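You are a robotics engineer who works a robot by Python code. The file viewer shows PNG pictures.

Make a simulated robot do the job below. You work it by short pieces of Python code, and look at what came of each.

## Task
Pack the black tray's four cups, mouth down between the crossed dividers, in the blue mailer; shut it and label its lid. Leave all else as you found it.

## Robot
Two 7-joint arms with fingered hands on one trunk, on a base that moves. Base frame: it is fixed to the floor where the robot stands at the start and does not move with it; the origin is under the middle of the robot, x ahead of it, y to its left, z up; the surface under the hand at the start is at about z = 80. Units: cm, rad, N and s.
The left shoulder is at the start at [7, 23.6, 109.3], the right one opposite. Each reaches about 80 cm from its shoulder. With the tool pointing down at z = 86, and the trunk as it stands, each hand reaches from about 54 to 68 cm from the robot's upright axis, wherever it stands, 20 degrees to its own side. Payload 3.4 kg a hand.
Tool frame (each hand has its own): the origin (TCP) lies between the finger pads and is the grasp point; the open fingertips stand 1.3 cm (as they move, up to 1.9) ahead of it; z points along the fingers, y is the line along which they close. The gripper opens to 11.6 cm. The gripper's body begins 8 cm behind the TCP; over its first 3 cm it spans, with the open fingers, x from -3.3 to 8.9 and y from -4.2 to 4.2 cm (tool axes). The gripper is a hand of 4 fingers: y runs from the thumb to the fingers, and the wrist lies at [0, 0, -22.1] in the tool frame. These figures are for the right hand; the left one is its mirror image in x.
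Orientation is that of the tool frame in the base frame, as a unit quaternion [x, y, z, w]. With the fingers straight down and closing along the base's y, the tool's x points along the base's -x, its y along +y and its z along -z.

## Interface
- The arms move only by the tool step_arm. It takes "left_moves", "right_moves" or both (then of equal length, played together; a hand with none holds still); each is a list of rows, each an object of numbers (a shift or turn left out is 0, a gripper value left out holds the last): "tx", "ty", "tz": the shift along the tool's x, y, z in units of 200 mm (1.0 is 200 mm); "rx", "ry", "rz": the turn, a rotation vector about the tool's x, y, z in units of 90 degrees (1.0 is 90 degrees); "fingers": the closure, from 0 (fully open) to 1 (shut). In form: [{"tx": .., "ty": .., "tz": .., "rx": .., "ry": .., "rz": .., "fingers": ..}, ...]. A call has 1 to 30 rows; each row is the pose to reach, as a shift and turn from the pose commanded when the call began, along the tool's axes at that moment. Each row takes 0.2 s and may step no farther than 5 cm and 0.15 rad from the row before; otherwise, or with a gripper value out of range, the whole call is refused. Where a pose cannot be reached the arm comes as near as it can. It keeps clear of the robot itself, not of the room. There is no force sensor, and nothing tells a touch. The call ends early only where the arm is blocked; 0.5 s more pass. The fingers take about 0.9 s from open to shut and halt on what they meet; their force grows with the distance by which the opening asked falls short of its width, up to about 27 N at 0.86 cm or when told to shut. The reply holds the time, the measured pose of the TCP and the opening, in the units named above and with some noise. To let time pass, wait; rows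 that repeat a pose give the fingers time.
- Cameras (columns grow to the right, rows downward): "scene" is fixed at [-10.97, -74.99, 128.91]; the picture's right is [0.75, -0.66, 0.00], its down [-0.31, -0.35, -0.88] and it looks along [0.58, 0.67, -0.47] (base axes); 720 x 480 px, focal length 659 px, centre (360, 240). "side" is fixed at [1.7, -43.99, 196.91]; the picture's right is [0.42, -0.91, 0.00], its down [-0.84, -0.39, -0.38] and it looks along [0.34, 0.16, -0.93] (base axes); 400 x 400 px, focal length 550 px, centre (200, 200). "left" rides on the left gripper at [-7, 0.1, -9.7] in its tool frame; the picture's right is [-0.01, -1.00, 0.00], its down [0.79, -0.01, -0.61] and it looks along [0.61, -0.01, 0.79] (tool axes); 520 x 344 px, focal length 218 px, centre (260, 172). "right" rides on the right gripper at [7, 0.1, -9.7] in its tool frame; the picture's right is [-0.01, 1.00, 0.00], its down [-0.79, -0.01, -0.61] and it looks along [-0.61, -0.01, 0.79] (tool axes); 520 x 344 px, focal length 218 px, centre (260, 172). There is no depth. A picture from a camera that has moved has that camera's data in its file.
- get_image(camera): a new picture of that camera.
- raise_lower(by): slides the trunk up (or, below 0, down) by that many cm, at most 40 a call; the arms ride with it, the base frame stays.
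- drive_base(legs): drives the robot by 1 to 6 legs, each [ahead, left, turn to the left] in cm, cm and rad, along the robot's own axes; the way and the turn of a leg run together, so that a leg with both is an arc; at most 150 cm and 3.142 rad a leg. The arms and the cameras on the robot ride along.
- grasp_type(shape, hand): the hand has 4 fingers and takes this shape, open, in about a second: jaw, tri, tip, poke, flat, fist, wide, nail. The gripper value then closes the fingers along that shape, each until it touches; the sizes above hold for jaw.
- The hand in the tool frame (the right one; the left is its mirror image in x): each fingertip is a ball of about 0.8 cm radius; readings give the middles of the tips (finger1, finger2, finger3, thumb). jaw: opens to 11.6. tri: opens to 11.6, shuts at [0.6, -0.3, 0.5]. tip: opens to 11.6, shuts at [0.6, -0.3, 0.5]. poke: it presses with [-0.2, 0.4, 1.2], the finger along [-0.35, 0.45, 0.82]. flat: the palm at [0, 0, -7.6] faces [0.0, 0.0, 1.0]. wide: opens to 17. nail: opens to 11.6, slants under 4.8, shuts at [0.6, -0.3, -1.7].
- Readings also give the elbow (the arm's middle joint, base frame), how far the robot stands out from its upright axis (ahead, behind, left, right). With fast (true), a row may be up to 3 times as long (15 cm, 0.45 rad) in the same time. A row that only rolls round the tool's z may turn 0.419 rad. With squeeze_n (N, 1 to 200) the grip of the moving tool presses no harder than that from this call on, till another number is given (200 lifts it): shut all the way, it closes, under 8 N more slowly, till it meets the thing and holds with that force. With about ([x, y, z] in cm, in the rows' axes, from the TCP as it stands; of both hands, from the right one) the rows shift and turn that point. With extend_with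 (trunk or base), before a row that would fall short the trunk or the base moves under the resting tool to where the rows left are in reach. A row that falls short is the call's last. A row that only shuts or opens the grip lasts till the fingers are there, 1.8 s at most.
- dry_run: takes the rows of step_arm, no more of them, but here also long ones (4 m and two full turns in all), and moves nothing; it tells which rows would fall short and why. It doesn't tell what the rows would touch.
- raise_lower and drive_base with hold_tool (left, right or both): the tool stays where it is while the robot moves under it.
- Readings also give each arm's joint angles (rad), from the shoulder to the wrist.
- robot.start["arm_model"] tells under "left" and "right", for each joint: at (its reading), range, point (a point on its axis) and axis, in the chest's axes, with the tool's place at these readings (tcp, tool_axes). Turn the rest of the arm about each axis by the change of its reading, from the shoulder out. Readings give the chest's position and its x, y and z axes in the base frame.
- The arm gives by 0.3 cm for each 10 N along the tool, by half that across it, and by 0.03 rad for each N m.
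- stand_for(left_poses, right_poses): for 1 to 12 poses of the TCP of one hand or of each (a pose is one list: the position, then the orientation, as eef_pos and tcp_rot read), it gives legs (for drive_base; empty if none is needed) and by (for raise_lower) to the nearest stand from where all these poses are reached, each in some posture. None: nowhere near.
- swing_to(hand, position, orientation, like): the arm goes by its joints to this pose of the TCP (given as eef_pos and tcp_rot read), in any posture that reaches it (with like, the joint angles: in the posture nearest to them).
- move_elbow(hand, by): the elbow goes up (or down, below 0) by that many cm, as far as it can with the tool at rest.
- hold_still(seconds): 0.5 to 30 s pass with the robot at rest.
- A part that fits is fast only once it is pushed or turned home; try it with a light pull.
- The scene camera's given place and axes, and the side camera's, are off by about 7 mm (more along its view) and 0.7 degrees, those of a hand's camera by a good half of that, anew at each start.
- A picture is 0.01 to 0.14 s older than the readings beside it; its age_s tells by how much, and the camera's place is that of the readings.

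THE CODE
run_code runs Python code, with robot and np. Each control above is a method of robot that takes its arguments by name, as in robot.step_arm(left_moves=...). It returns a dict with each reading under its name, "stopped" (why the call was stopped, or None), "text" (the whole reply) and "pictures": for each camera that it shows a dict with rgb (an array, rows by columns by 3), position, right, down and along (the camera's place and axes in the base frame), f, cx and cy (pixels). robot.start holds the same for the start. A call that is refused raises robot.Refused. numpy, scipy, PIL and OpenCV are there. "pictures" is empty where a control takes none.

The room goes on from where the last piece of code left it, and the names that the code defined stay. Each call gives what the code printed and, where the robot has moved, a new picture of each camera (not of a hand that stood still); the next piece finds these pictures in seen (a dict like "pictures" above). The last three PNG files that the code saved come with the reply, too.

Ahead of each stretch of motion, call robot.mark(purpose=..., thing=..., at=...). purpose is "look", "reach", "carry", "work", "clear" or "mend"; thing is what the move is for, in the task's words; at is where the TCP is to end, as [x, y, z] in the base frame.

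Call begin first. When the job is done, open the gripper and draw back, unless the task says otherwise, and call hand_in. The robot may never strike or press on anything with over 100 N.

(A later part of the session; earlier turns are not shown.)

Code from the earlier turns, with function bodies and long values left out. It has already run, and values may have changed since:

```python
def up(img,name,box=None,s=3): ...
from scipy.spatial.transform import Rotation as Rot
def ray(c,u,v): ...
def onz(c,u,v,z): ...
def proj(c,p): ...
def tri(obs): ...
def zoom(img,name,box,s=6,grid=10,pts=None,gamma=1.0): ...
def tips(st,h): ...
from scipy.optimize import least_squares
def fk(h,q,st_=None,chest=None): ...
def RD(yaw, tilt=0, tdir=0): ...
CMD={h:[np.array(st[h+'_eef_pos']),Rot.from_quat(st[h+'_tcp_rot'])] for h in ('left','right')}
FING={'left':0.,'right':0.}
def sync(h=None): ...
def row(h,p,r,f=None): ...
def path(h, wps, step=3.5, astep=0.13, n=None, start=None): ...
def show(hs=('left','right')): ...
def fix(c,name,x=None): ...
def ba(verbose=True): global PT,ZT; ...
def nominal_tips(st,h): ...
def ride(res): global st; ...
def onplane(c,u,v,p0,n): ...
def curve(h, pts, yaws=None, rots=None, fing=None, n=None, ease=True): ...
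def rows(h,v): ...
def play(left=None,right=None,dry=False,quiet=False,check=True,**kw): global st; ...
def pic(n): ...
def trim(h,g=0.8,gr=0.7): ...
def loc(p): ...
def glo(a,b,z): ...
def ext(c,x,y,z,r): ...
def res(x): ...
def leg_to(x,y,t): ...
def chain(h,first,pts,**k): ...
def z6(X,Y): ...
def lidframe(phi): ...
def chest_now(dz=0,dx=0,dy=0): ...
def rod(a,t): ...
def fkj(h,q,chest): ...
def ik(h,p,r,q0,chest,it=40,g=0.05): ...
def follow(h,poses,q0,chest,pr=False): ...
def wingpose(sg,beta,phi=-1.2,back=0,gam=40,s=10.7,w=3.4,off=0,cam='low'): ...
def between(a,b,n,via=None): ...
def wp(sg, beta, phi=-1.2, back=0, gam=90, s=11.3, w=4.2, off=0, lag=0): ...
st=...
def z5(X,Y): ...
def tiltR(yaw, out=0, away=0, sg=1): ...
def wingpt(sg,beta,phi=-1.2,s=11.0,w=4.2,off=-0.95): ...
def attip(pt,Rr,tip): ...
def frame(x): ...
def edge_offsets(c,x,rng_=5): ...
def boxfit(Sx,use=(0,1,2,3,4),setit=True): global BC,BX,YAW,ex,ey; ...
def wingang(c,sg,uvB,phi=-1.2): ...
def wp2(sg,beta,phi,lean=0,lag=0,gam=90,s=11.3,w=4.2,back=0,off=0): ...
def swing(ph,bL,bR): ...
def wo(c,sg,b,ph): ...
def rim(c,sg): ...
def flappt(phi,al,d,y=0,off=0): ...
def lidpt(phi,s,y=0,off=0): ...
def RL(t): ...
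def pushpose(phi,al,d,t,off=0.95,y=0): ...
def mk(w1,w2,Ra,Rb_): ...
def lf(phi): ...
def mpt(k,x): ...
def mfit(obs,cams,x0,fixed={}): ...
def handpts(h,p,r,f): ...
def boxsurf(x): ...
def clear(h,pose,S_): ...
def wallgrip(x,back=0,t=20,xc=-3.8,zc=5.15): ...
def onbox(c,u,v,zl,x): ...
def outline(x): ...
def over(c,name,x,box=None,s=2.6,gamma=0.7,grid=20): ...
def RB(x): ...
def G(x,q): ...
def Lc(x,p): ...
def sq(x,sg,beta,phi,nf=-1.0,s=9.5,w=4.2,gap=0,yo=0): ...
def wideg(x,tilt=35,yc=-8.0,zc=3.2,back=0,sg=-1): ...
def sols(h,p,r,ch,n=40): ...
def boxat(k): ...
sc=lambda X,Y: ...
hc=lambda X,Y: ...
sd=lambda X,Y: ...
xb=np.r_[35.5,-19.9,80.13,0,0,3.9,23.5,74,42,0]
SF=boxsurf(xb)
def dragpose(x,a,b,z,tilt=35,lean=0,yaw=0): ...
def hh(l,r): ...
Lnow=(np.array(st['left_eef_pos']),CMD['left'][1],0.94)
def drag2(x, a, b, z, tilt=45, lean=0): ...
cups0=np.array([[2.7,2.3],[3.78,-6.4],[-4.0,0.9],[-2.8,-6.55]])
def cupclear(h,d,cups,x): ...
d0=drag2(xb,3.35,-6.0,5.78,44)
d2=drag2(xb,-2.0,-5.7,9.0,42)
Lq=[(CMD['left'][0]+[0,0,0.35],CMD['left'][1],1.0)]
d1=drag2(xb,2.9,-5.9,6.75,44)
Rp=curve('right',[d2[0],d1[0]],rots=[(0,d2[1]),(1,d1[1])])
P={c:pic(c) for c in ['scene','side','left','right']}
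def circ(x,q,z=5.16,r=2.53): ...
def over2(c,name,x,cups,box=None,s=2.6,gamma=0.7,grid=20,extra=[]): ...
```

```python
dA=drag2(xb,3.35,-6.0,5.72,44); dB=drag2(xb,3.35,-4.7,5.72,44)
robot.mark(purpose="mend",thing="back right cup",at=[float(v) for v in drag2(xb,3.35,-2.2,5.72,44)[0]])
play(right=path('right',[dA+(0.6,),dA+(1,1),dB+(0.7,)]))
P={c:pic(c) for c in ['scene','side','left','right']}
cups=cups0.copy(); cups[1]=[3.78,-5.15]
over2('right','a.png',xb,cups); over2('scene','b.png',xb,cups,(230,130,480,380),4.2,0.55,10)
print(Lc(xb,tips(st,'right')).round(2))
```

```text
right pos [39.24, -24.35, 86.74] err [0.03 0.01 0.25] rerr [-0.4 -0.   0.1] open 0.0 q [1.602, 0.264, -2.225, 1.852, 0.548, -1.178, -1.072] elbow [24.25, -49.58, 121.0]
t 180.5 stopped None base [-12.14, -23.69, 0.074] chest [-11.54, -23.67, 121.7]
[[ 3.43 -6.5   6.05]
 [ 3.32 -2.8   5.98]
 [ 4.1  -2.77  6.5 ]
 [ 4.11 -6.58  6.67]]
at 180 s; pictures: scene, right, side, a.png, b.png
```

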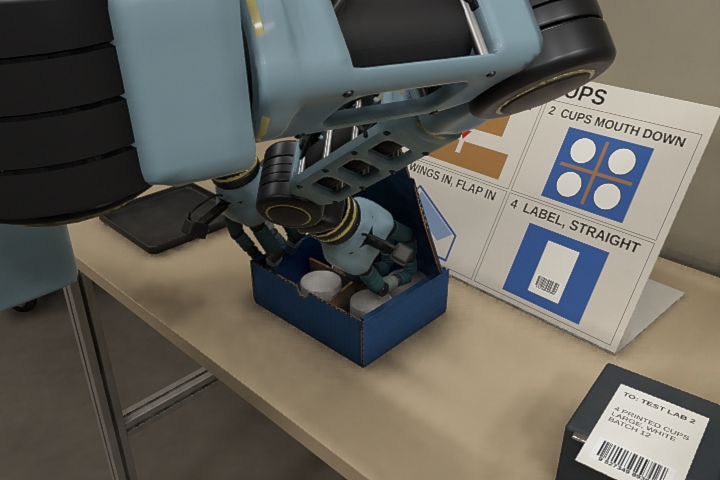

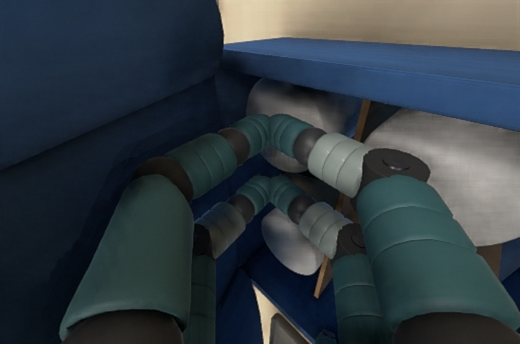

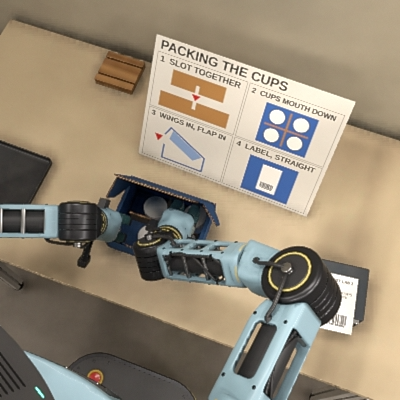

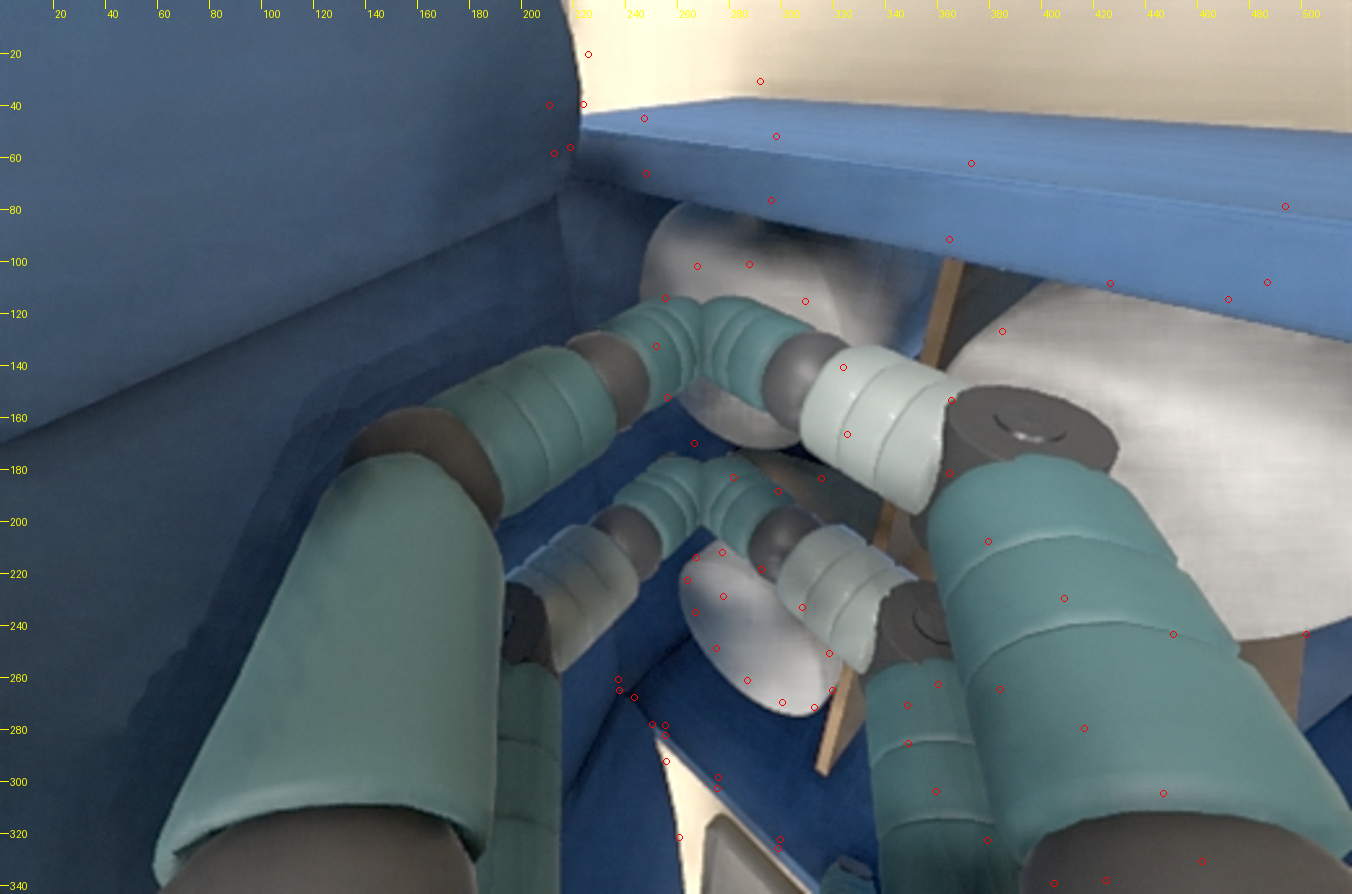

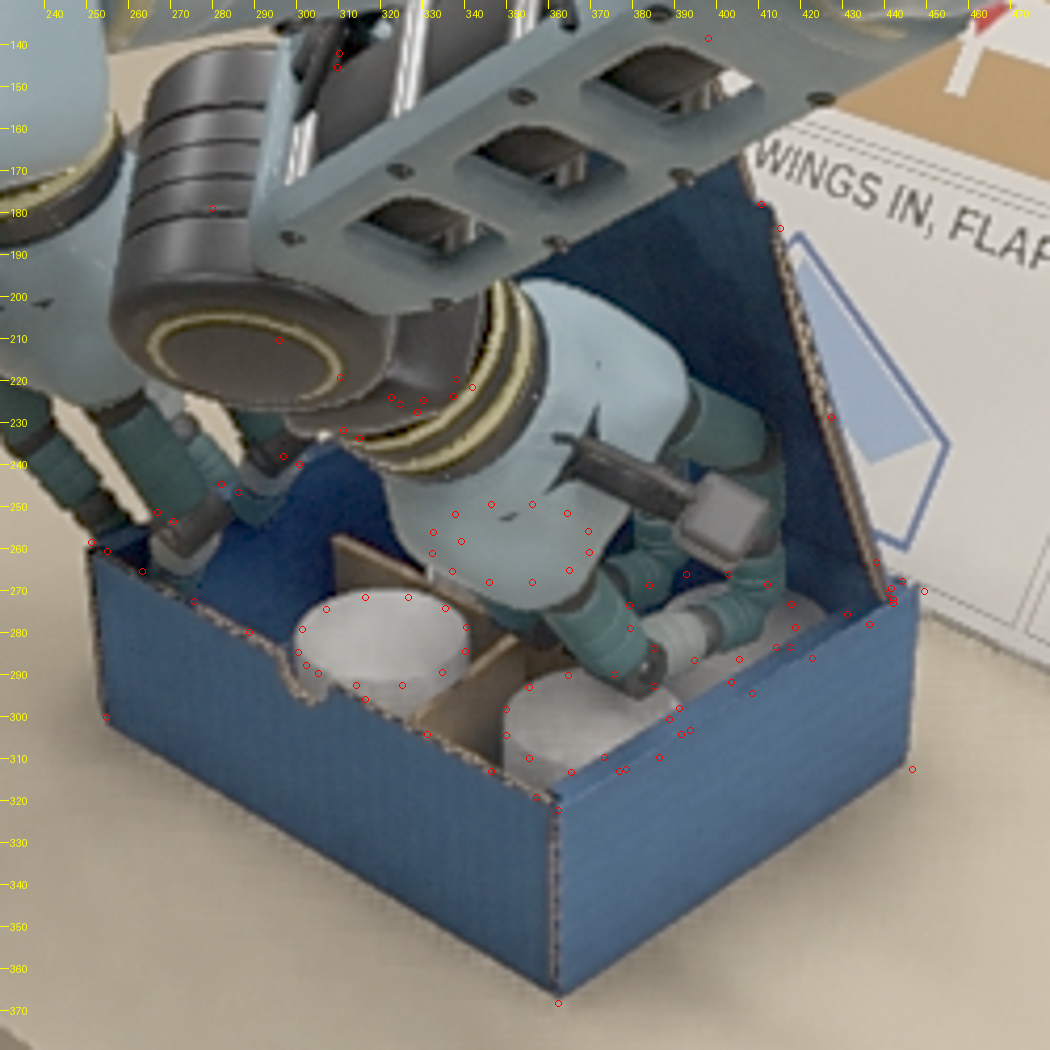

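```python
dA0=drag2(xb,3.35,-6.0,5.85,44); dA=drag2(xb,3.35,-6.0,5.38,44); dB=drag2(xb,3.35,-4.7,5.38,44)
play(right=path('right',[dA0+(1.5,),dA+(1,1),dA+(1,1),dB+(0.7,)]))
P={c:pic(c) for c in ['scene','side','left','right']}
over2('right','a.png',xb,cups); over2('scene','b.png',xb,cups,(230,130,480,380),4.2,0.55,10)
print(Lc(xb,tips(st,'right')).round(2))
```

```text
right pos [39.15, -24.37, 86.49] err [-0.06 -0.01  0.34] rerr [-0.5 -0.2 -0.1] open 0.0 q [1.593, 0.264, -2.225, 1.848, 0.541, -1.183, -1.072] elbow [24.23, -49.91, 120.67]
t 182.1 stopped None base [-12.15, -23.7, 0.074] chest [-11.76, -23.79, 121.68]
[[ 3.36 -6.62  5.92]
 [ 3.24 -2.81  5.73]
 [ 4.02 -2.79  6.25]
 [ 4.12 -6.57  6.58]]
at 182 s; pictures: scene, side, a.png, b.png
```

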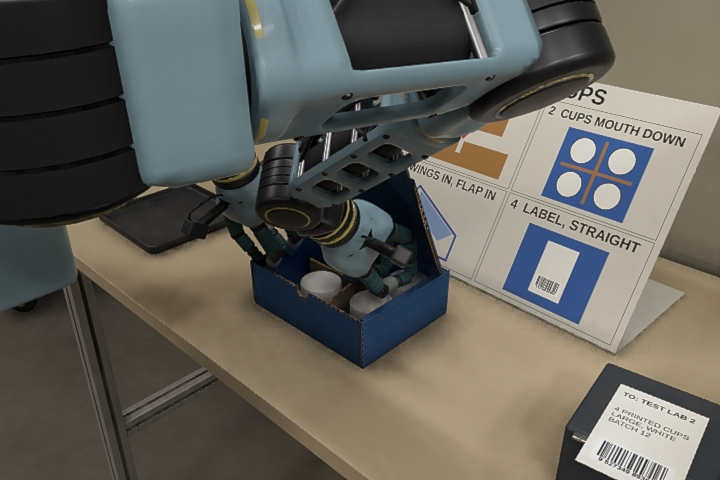

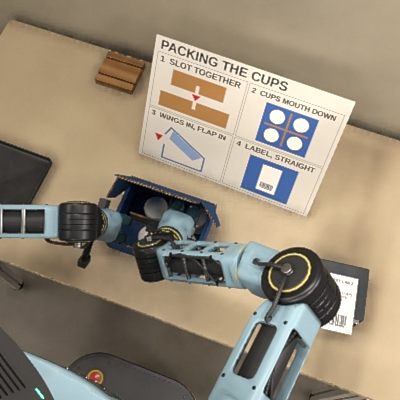

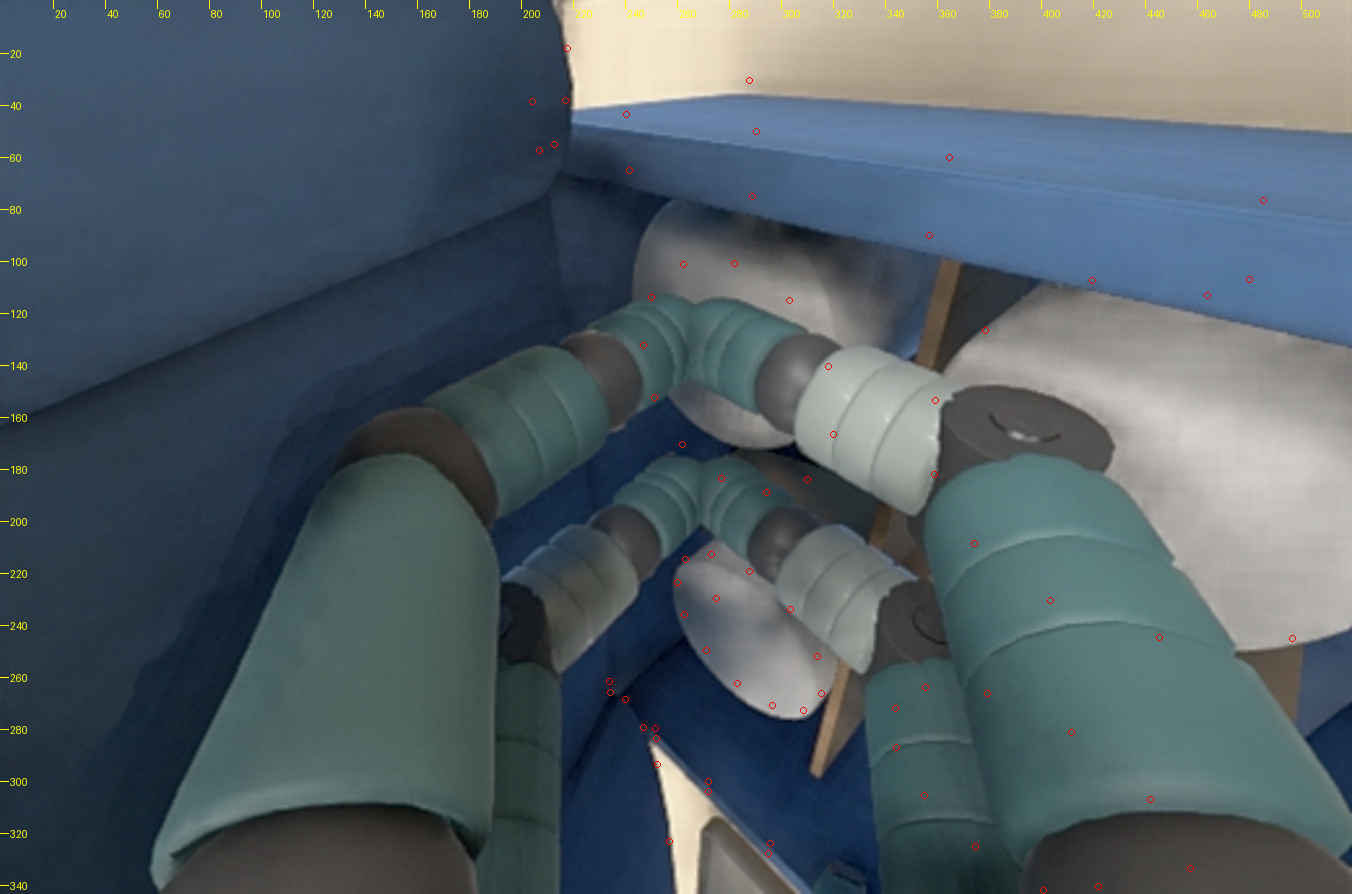

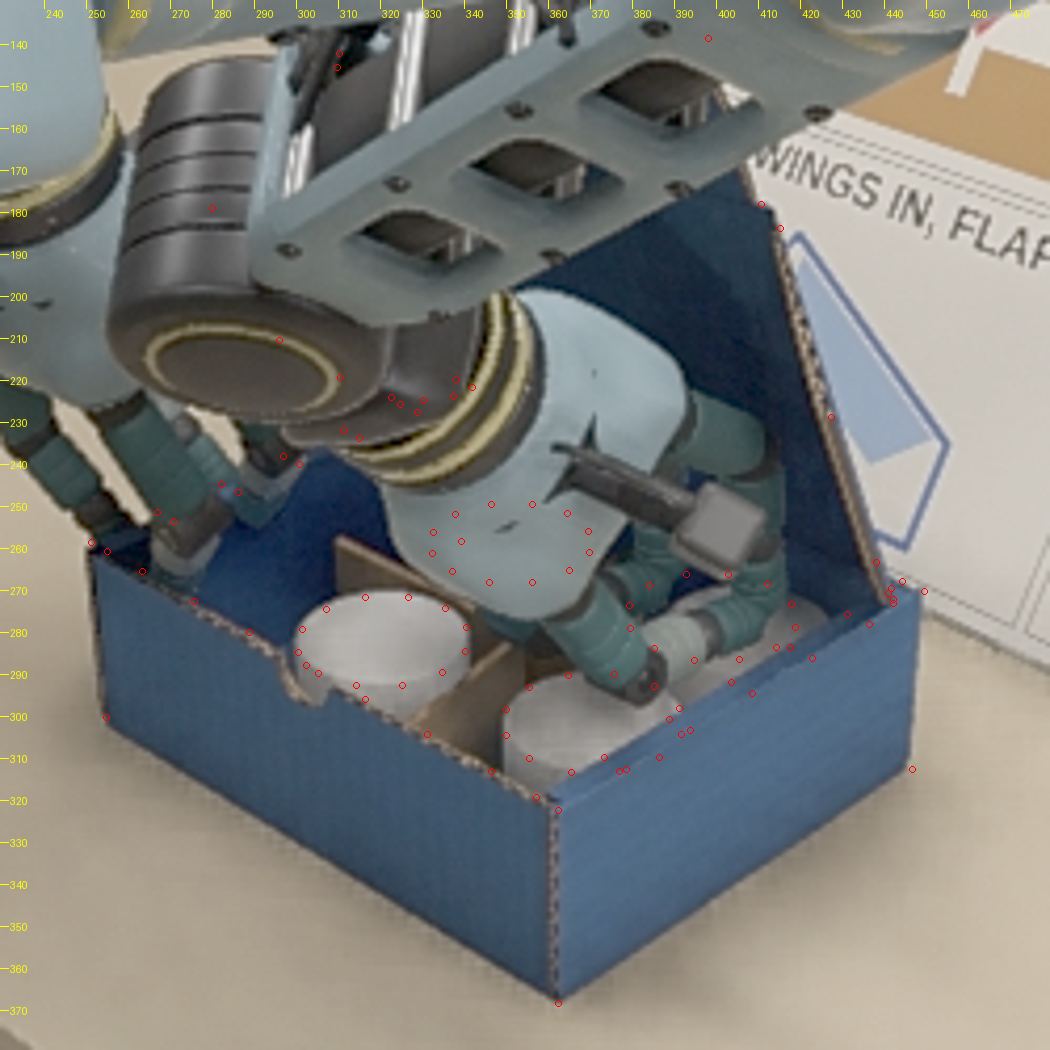

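```python
cR=fix(P['right'],'right'); pT=np.array(st['right_eef_pos']); rT=Rot.from_quat(st['right_tcp_rot'])
print(st['right_fingertips'])
for nm,uv in dict(tipF=(722,340),jF=(800,378),knF=(1030,440),tipT=(650,340),jT=(596,378),knT=(415,455)).items():
    p_=onplane(cR,uv[0]/2.6,uv[1]/2.6,pT+rT.apply([1.9,0,0]),rT.apply([1,0,0])); print(nm,rT.inv().apply(p_-pT).round(2),Lc(xb,p_).round(2),'cm/px',(((p_-cR['position'])@cR['along'])/218).round(3))
zoom(P['right'],'a.png',(200,90,440,230),5.6,10,gamma=0.8)
zoom(P['scene'],'b.png',(340,235,440,315),12,10,gamma=0.6)
```

```text
[[1.91, 0.3, 0.34], [-1.9, 0.5, 0.37], [-1.92, -0.42, 0.54], [1.86, -0.7, 0.4]]
tipF [1.9  0.3  0.27] [ 3.31 -6.61  5.97] cm/px 0.046
jF [ 1.9   1.47 -1.07] [ 1.54 -6.61  6.12] cm/px 0.041
knF [ 1.9   4.3  -2.75] [-1.66 -6.61  5.35] cm/px 0.035
tipT [ 1.9  -0.98  0.29] [ 4.24 -6.6   6.86] cm/px 0.046
jT [ 1.9  -1.8  -1.04] [ 3.9  -6.59  8.38] cm/px 0.042
knT [ 1.9  -3.97 -3.03] [ 4.07 -6.57 11.32] cm/px 0.034
at 182 s; pictures: a.png, b.png
```

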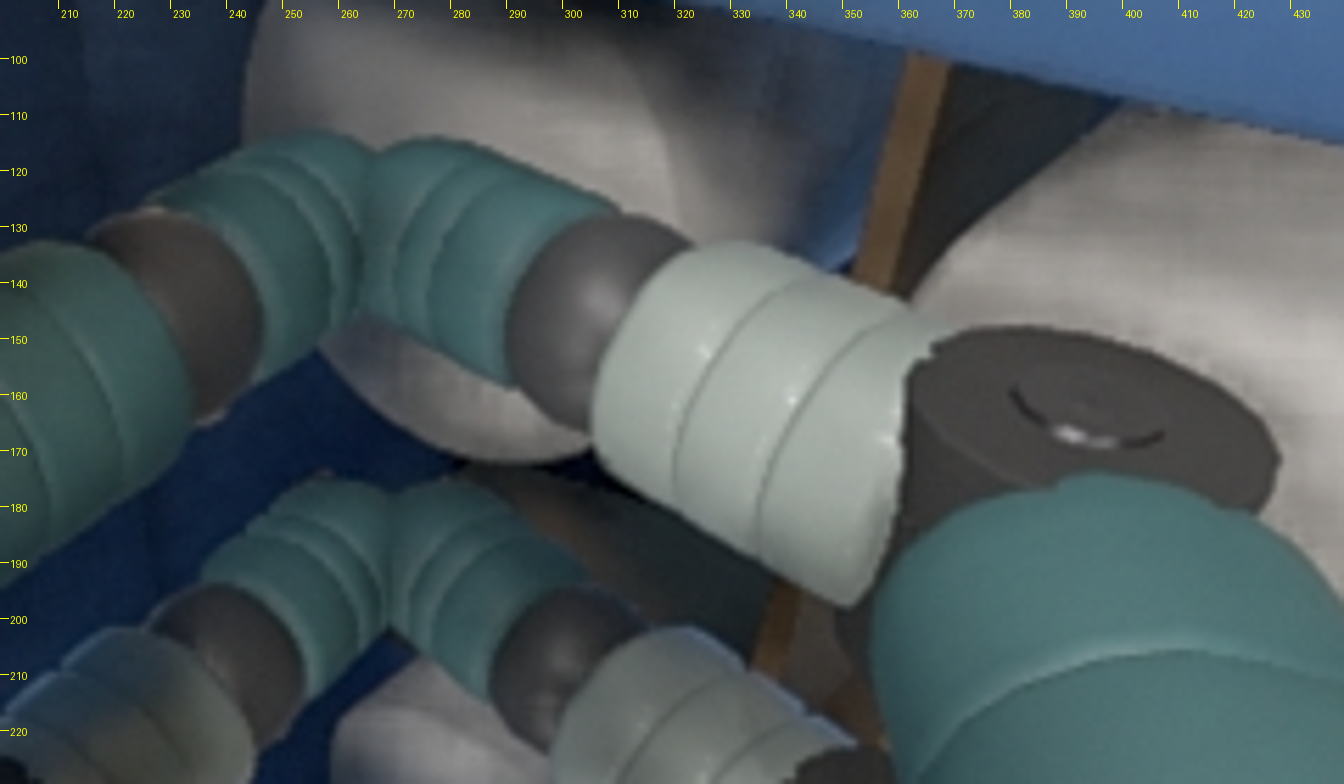

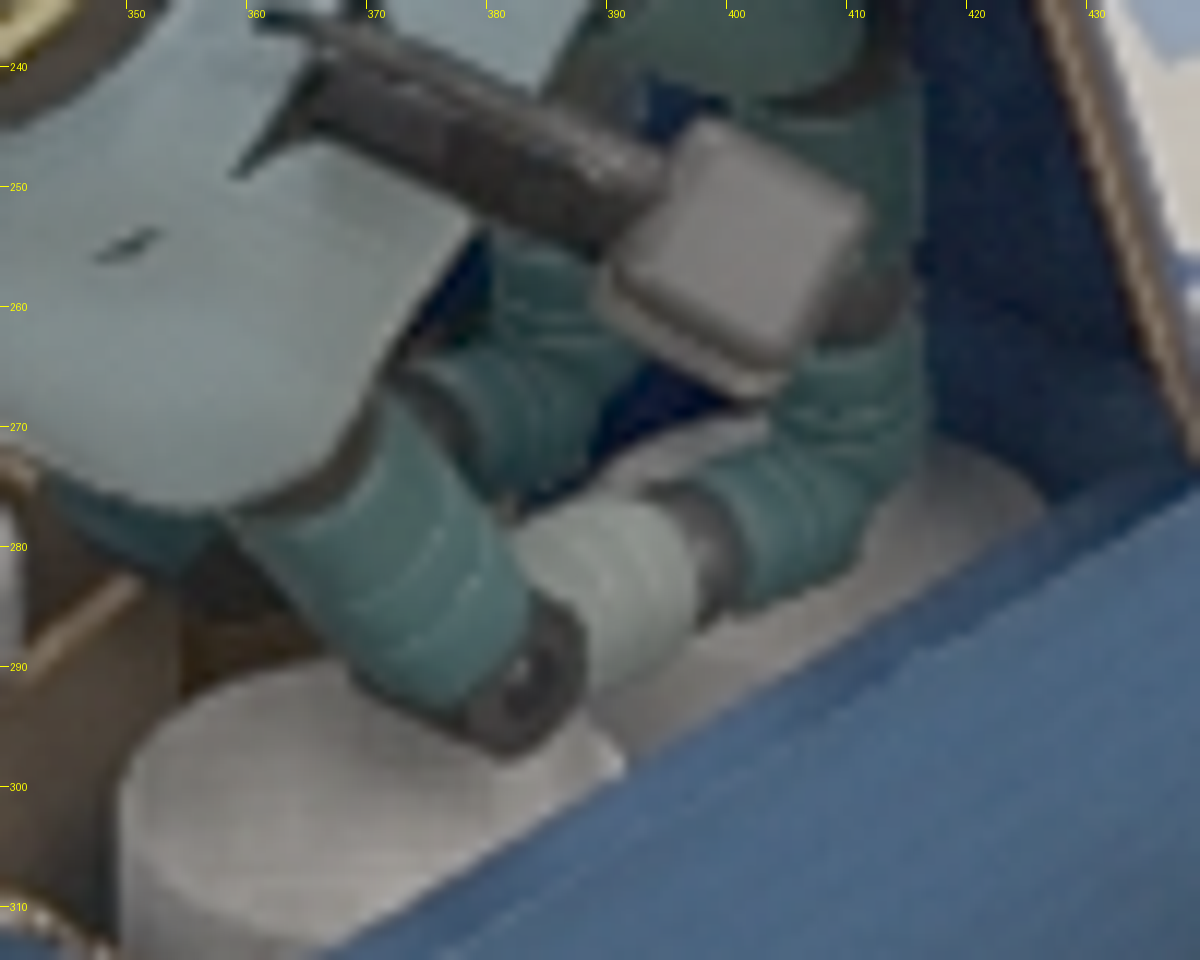

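```python
def handpts(h,p,r,f):
    y0=max((1-f)*5.8+0.8,0.5) if f<0.98 else 0.5
    yk=np.interp(y0,[0.5,2.4,3.7,6.6],[3.7,4.3,4.9,5.2]); zk=np.interp(y0,[0.5,2.4,6.6],[-3.9,-4.2,-4.4]); yj=y0+np.interp(y0,[0.5,2.7,6.6],[1.1,0.42,-0.3]); m=1 if h=='left' else -1
    o=[]
    for sx in(-1,1):
        for sy in(-1,1):
            o+=[[sx*1.9,sy*y0,0.42,0.8],[sx*1.9,sy*(y0+yj)/2,-0.3,0.8],[sx*1.9,sy*yj,-1.08,0.8]]
            for k in (0.33,0.66,1): o.append([sx*1.9,sy*(yj+(yk-yj)*k),-1.08+(zk+1.08)*k,0.9 if k<1 else 1.2])
            for k in (0.33,0.66,1): o.append([sx*1.9,sy*(yk+(3-yk)*k),zk+(-8.4-zk)*k,1.15])
    for z in(-9.5,-12):
        for sx in(-1,1):
            for sy in(-1,1): o.append([sx*1.4,sy*2.3,z,2])
    o+=[[m*3.8,0,-10,1.1],[m*3.8,0,-12,1.1],[-m*7.6,0,-11.3,1.9],[-m*5,0,-11.5,1],[0,0,-15,3.2],[0,0,-18,3.8],[0,0,-22.1,5.2]]
    o=np.array(o); return p+r.apply(o[:,:3]),o[:,3]
def cage(x,xf,xt,yr,zt,tilt=9):
    # xf: finger tips' x, xt: thumb-side tips' x, yr: right pair's y, zt: height of the back tips
    r=RB(x)*Rot.from_euler('y',-tilt,degrees=True)*RD(90); d=(xt-xf)/np.cos(np.radians(tilt))
    return G(x,[xt,yr,zt])-r.apply([1.9,-d/2,0.42]),r,float(1-(d-1.6)/11.6)
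for a in [(-5.85,0.4,-8.1,5.3),(-5.85,0.4,-8.1,7.3),(-5.7,1.7,-6.6,5.3),(-5.6,0.2,-4.2,5.3)]:
    for t in (6,9):
        d=cage(xb,*a,t); print(a,t,round(d[2],2),clear('right',d,SF),hh(Lnow,d),cupclear('right',d,cups0,xb))
dU=drag2(xb,2.6,-5.2,6.6,43); dM=drag2(xb,-1.2,-5.8,7.4,27); dC=cage(xb,-5.85,0.4,-8.05,7.4,8)
Rp=curve('right',[dU[0],dM[0],dC[0]],rots=[(0,dU[1]),(1,dM[1]),(2,dC[1])],fing=[(0,1.0),(1,0.88),(2,dC[2])])
for x_ in Rp:
    c=clear('right',x_,SF); print(Lc(xb,x_[0]).round(1),min(c.values()),min(c,key=c.get),hh(Lnow,x_),min(cupclear('right',x_,cups0,xb)))
play(right=Rp+[cage(xb,-5.85,0.4,-8.1,5.3,8),cage(xb,-5.6,0.2,-4.2,5.3,8)],dry=True)
```

```text
(-5.85, 0.4, -8.1, 5.3) 6 0.6 {'lid': 2.1, 'flap': -0.2, 'Lw': 11.4, 'Rw': 1.7, 'front': 0.1, 'back': 6.0, 'Lwall': 12.7, 'Rwall': 0.4} 6.6 [3.7, 0.5, 2.2, 0.1]
(-5.85, 0.4, -8.1, 5.3) 9 0.59 {'lid': 2.8, 'flap': 0.8, 'Lw': 11.7, 'Rw': 2.2, 'front': -0.2, 'back': 6.2, 'Lwall': 12.6, 'Rwall': 0.3} 6.2 [3.7, 0.5, 2.2, 0.1]
(-5.85, 0.4, -8.1, 7.3) 6 0.6 {'lid': 1.5, 'flap': 0.3, 'Lw': 11.4, 'Rw': 1.8, 'front': 1.0, 'back': 6.5, 'Lwall': 12.8, 'Rwall': 0.4} 6.8 [4.1, 1.7, 2.5, 0.9]
(-5.85, 0.4, -8.1, 7.3) 9 0.59 {'lid': 2.2, 'flap': 1.3, 'Lw': 11.6, 'Rw': 1.9, 'front': 0.8, 'back': 6.5, 'Lwall': 12.8, 'Rwall': 0.4} 6.3 [4.1, 1.7, 2.4, 0.7]
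(-5.7, 1.7, -6.6, 5.3) 6 0.5 {'lid': 1.5, 'flap': -0.8, 'Lw': 9.8, 'Rw': 0.8, 'front': 0.3, 'back': 4.9, 'Lwall': 11.2, 'Rwall': 1.9} 5.4 [1.9, -0.7, 0.7, -0.4]
(-5.7, 1.7, -6.6, 5.3) 9 0.49 {'lid': 2.2, 'flap': 0.1, 'Lw': 10.0, 'Rw': 1.4, 'front': 0.1, 'back': 5.1, 'Lwall': 11.1, 'Rwall': 1.8} 5.0 [1.9, -0.7, 0.7, -0.4]
(-5.6, 0.2, -4.2, 5.3) 6 0.64 {'lid': 2.1, 'flap': -0.2, 'Lw': 7.8, 'Rw': 2.4, 'front': 0.3, 'back': 6.1, 'Lwall': 8.8, 'Rwall': 4.3} 3.0 [0.4, 0.9, -0.8, 0.3]
(-5.6, 0.2, -4.2, 5.3) 9 0.63 {'lid': 2.7, 'flap': 0.8, 'Lw': 7.9, 'Rw': 3.0, 'front': 0.0, 'back': 6.3, 'Lwall': 8.8, 'Rwall': 4.2} 2.5 [0.4, 0.9, -0.8, 0.3]
[ 2.5 -5.3  7.3] 0.8 lid 4.7 0.7
[ 0.9 -5.6  7.8] 1.1 Rwall 4.7 0.9
[-1.  -5.8  8. ] 0.9 Rwall 5.0 1.0
[-1.7 -5.9  7.9] 0.7 Rwall 5.4 0.8
[-2.5 -6.1  7.6] 0.5 Rwall 6.1 0.6
[-2.8 -6.2  7.4] 0.5 Rwall 6.4 0.8
every row is in reach
right fingertips at the last pose, as now bent (base frame): [[32.8, -24.3, 85.1], [32.3, -20.5, 85.0], [33.3, -20.5, 85.0], [33.8, -24.2, 85.1]]
at 182 s; pictures: scene, side
```

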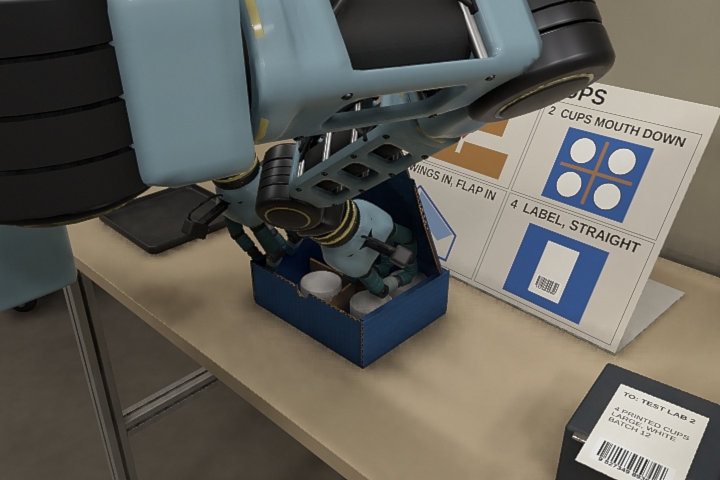

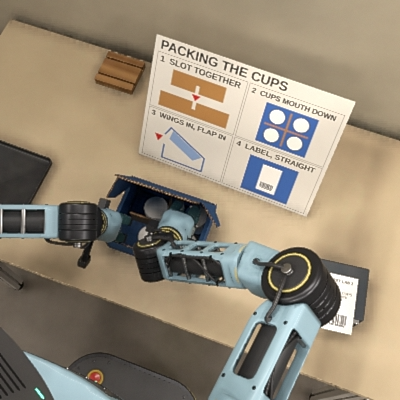

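```python
dC=cage(xb,-5.8,0.4,-8.0,7.3,7)
Rp=curve('right',[dU[0],dM[0],dC[0]],rots=[(0,dU[1]),(1,dM[1]),(2,dC[1])],fing=[(0,1.0),(1,0.88),(2,dC[2])])
Rp=[drag2(xb,3.2,-4.8,6.3,44)]+Rp
robot.mark(purpose="mend",thing="right cups",at=[float(v) for v in cage(xb,-5.8,0.4,-8.1,5.3,7)[0]])
play(right=Rp)
P={c:pic(c) for c in ['scene','side','left','right']}
over2('right','a.png',xb,cups0); over2('scene','b.png',xb,cups0,(230,130,480,380),4.2,0.55,10)
print(Lc(xb,tips(st,'right')).round(2))
```

```text
right pos [33.22, -26.16, 87.6] err [0.05 0.01 0.13] rerr [-0.   0.1  0.1] open 4.6 q [1.662, 0.391, -2.049, 1.772, 1.433, -1.1, -1.719] elbow [23.65, -52.93, 122.65]
t 184.2 stopped None base [-12.15, -23.69, 0.074] chest [-11.65, -23.72, 121.82]
[[-5.66 -7.98  6.58]
 [-5.76 -4.17  6.57]
 [ 0.39 -4.26  7.36]
 [ 0.43 -7.89  7.34]]
at 184 s; pictures: scene, right, side, a.png, b.png
```

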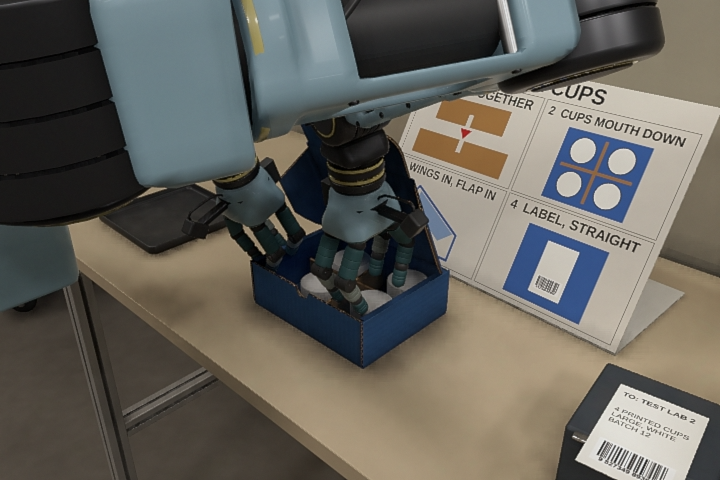

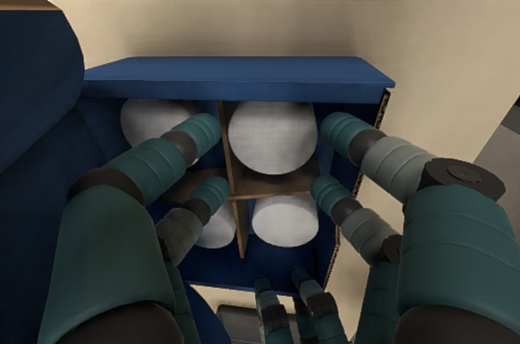

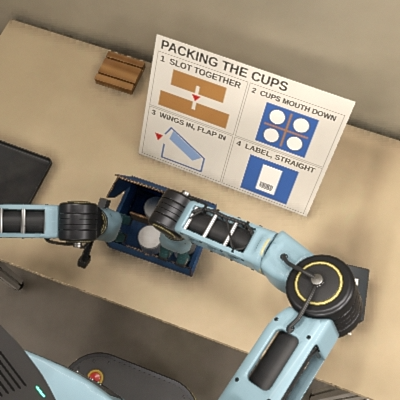

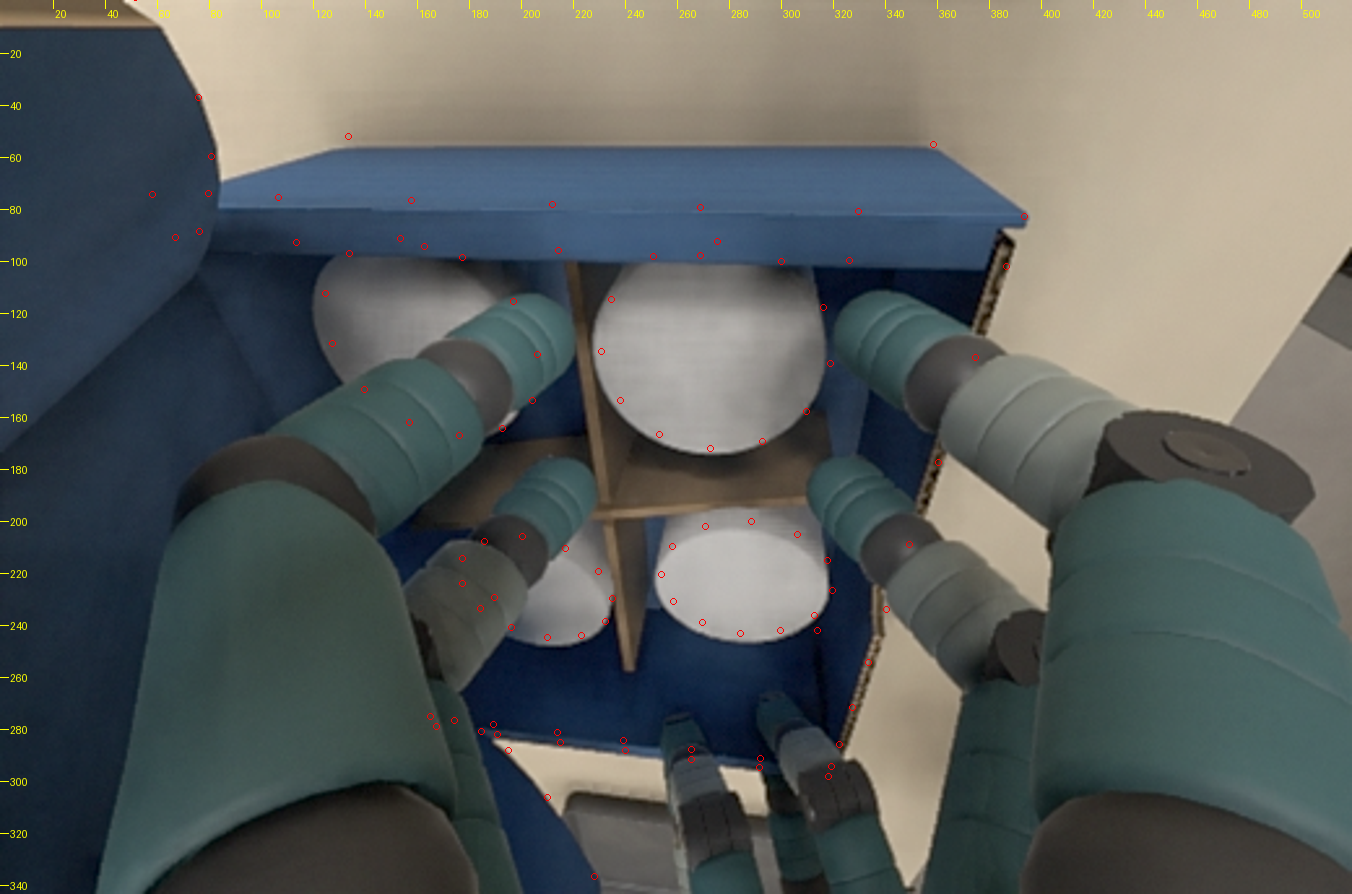

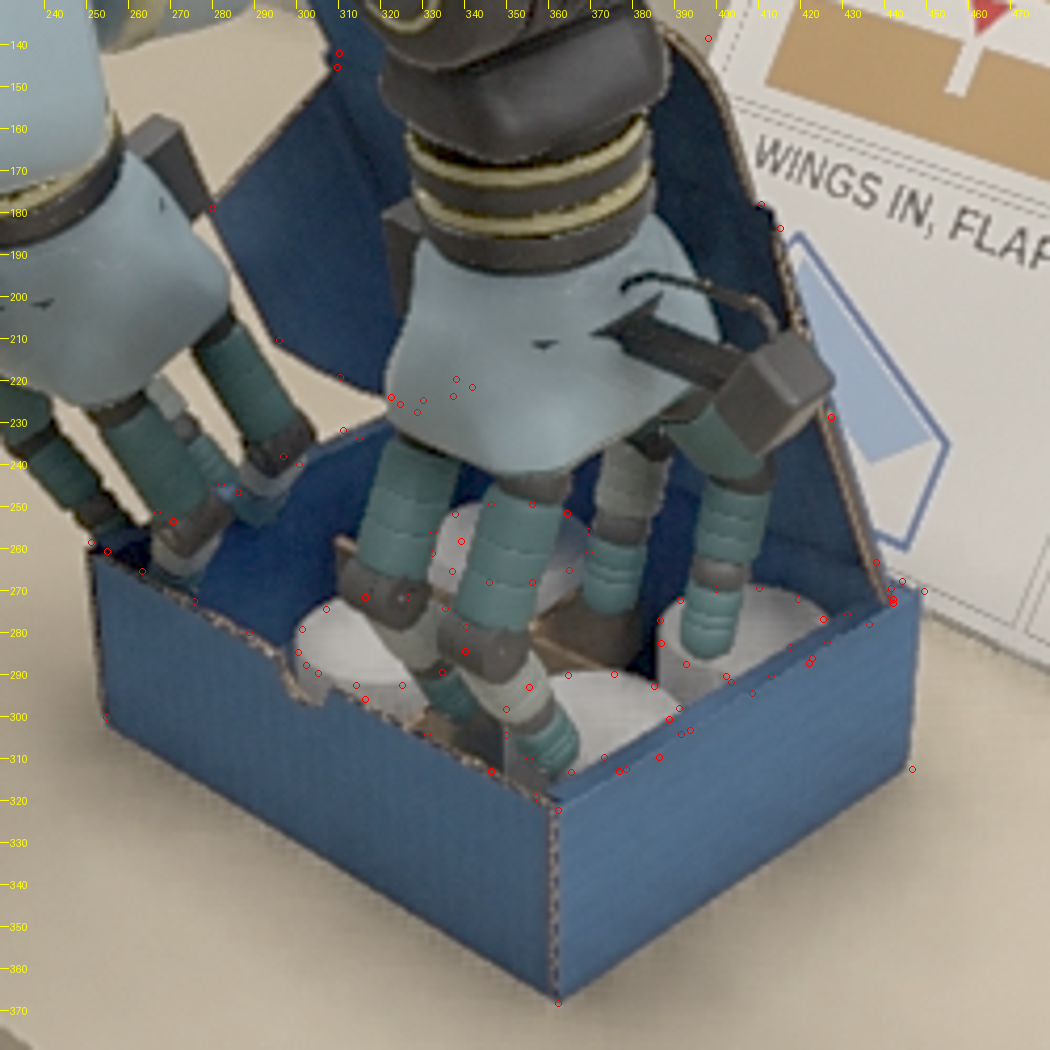

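```python
cR=fix(P['right'],'right')
def ob(X,Y,z,c=None,x=None,s=2.6): return onbox(c or cR,X/s,Y/s,z,xb if x is None else x)
def fitc(pts,z=5.16,c=None,x=None,s=2.6):
    q=np.array([ob(*p,z,c,x,s)[:2] for p in pts]); o=least_squares(lambda a:np.linalg.norm(q-a[:2],axis=1)-a[2],np.r_[q.mean(0),2.5]); o2=least_squares(lambda a:np.linalg.norm(q-a,axis=1)-2.53,o.x[:2]); return o.x.round(2),o2.x.round(2)
print('FR',fitc([(593,345),(620,268),(612,405),(712,455),(808,402),(827,345),(650,438),(775,436)]))
print('BR',fitc([(313,310),(337,255),(322,352),(341,384),(500,434)]))
print('FL',fitc([(655,578),(690,624),(750,643),(812,622),(829,590),(735,528)]))
print('wall in',ob(230,253,6.37),ob(570,261,6.37),ob(975,270,6.37),'out',ob(230,208,6.37),ob(1000,214,6.37))
print('front in',ob(985,270,6.37),ob(916,505,6.37),'long',ob(572,262,4.3),ob(602,512,4.3),ob(629,670,4.3),'short',ob(800,502,4.3),ob(420,527,4.3))
print([ (proj(cR,t)*2.6).round() for t in tips(st,'right')])
```

```text
FR (array([-2.61, -6.49,  2.61]), array([-2.6 , -6.43]))
BR (array([ 4.08, -6.22,  2.63]), array([ 4.17, -6.18]))
FL (array([-3.88,  1.25,  2.6 ]), array([-3.89,  1.28]))
wall in [ 6.67 -8.94  6.37] [-0.19 -9.02  6.37] [-7.22 -9.12  6.37] out [ 6.22 -9.79  6.37] [ -7.32 -10.02   6.37]
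front in [-7.37 -9.12  6.37] [-7.54 -3.76  6.37] long [ 0.44 -8.27  4.3 ] [ 0.44 -0.68  4.3 ] [0.12 7.81 4.3 ] short [-5.32 -1.71  4.3 ] [6.66 0.69 4.3 ]
[array([869., 333.]), array([839., 491.]), array([558., 490.]), array([530., 340.])]
at 184 s; pictures: none, as the robot has not moved
```

```python
s1=cage(xb,-5.72,0.58,-8.14,5.08,7); s2=cage(xb,-5.72,1.22,-8.14,5.0,7); s3=cage(xb,-5.68,1.78,-6.9,4.6,7)
s1=(s1[0],s1[1],FING['right'] if abs(s1[2]-FING['right'])<0.026 else s1[2])
print(FING['right'],s1[2],s2[2],s3[2])
m=((s2[0]+s3[0])/2,s3[1],s3[2])
pth=path('right',[s1+(0.8,)])+[s1,s2,s2,m,s3]
play(right=pth,squeeze_n=8)
P={c:pic(c) for c in ['scene','side','left','right']}
over2('right','a.png',xb,cups0); over2('scene','b.png',xb,cups0,(230,130,480,380),4.2,0.55,10)
print(Lc(xb,tips(st,'right')).round(2))
```

```text
0.5994344036340638 0.5994344036340638 0.5351622251134132 0.4899979915583612
right pos [33.68, -25.05, 84.76] err [-0.16 -0.03  0.07] rerr [-0.   0.1  0.1] open 5.98 q [1.595, 0.319, -2.073, 1.662, 1.412, -1.054, -1.731] elbow [23.82, -50.96, 121.25]
t 186.4 stopped None base [-12.15, -23.69, 0.074] chest [-11.58, -23.67, 122.0]
[[-6.03 -6.86  3.66]
 [-6.07 -3.09  3.72]
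 [ 1.74 -3.11  4.63]
 [ 1.58 -6.92  4.57]]
at 186 s; pictures: scene, right, side, a.png, b.png
```

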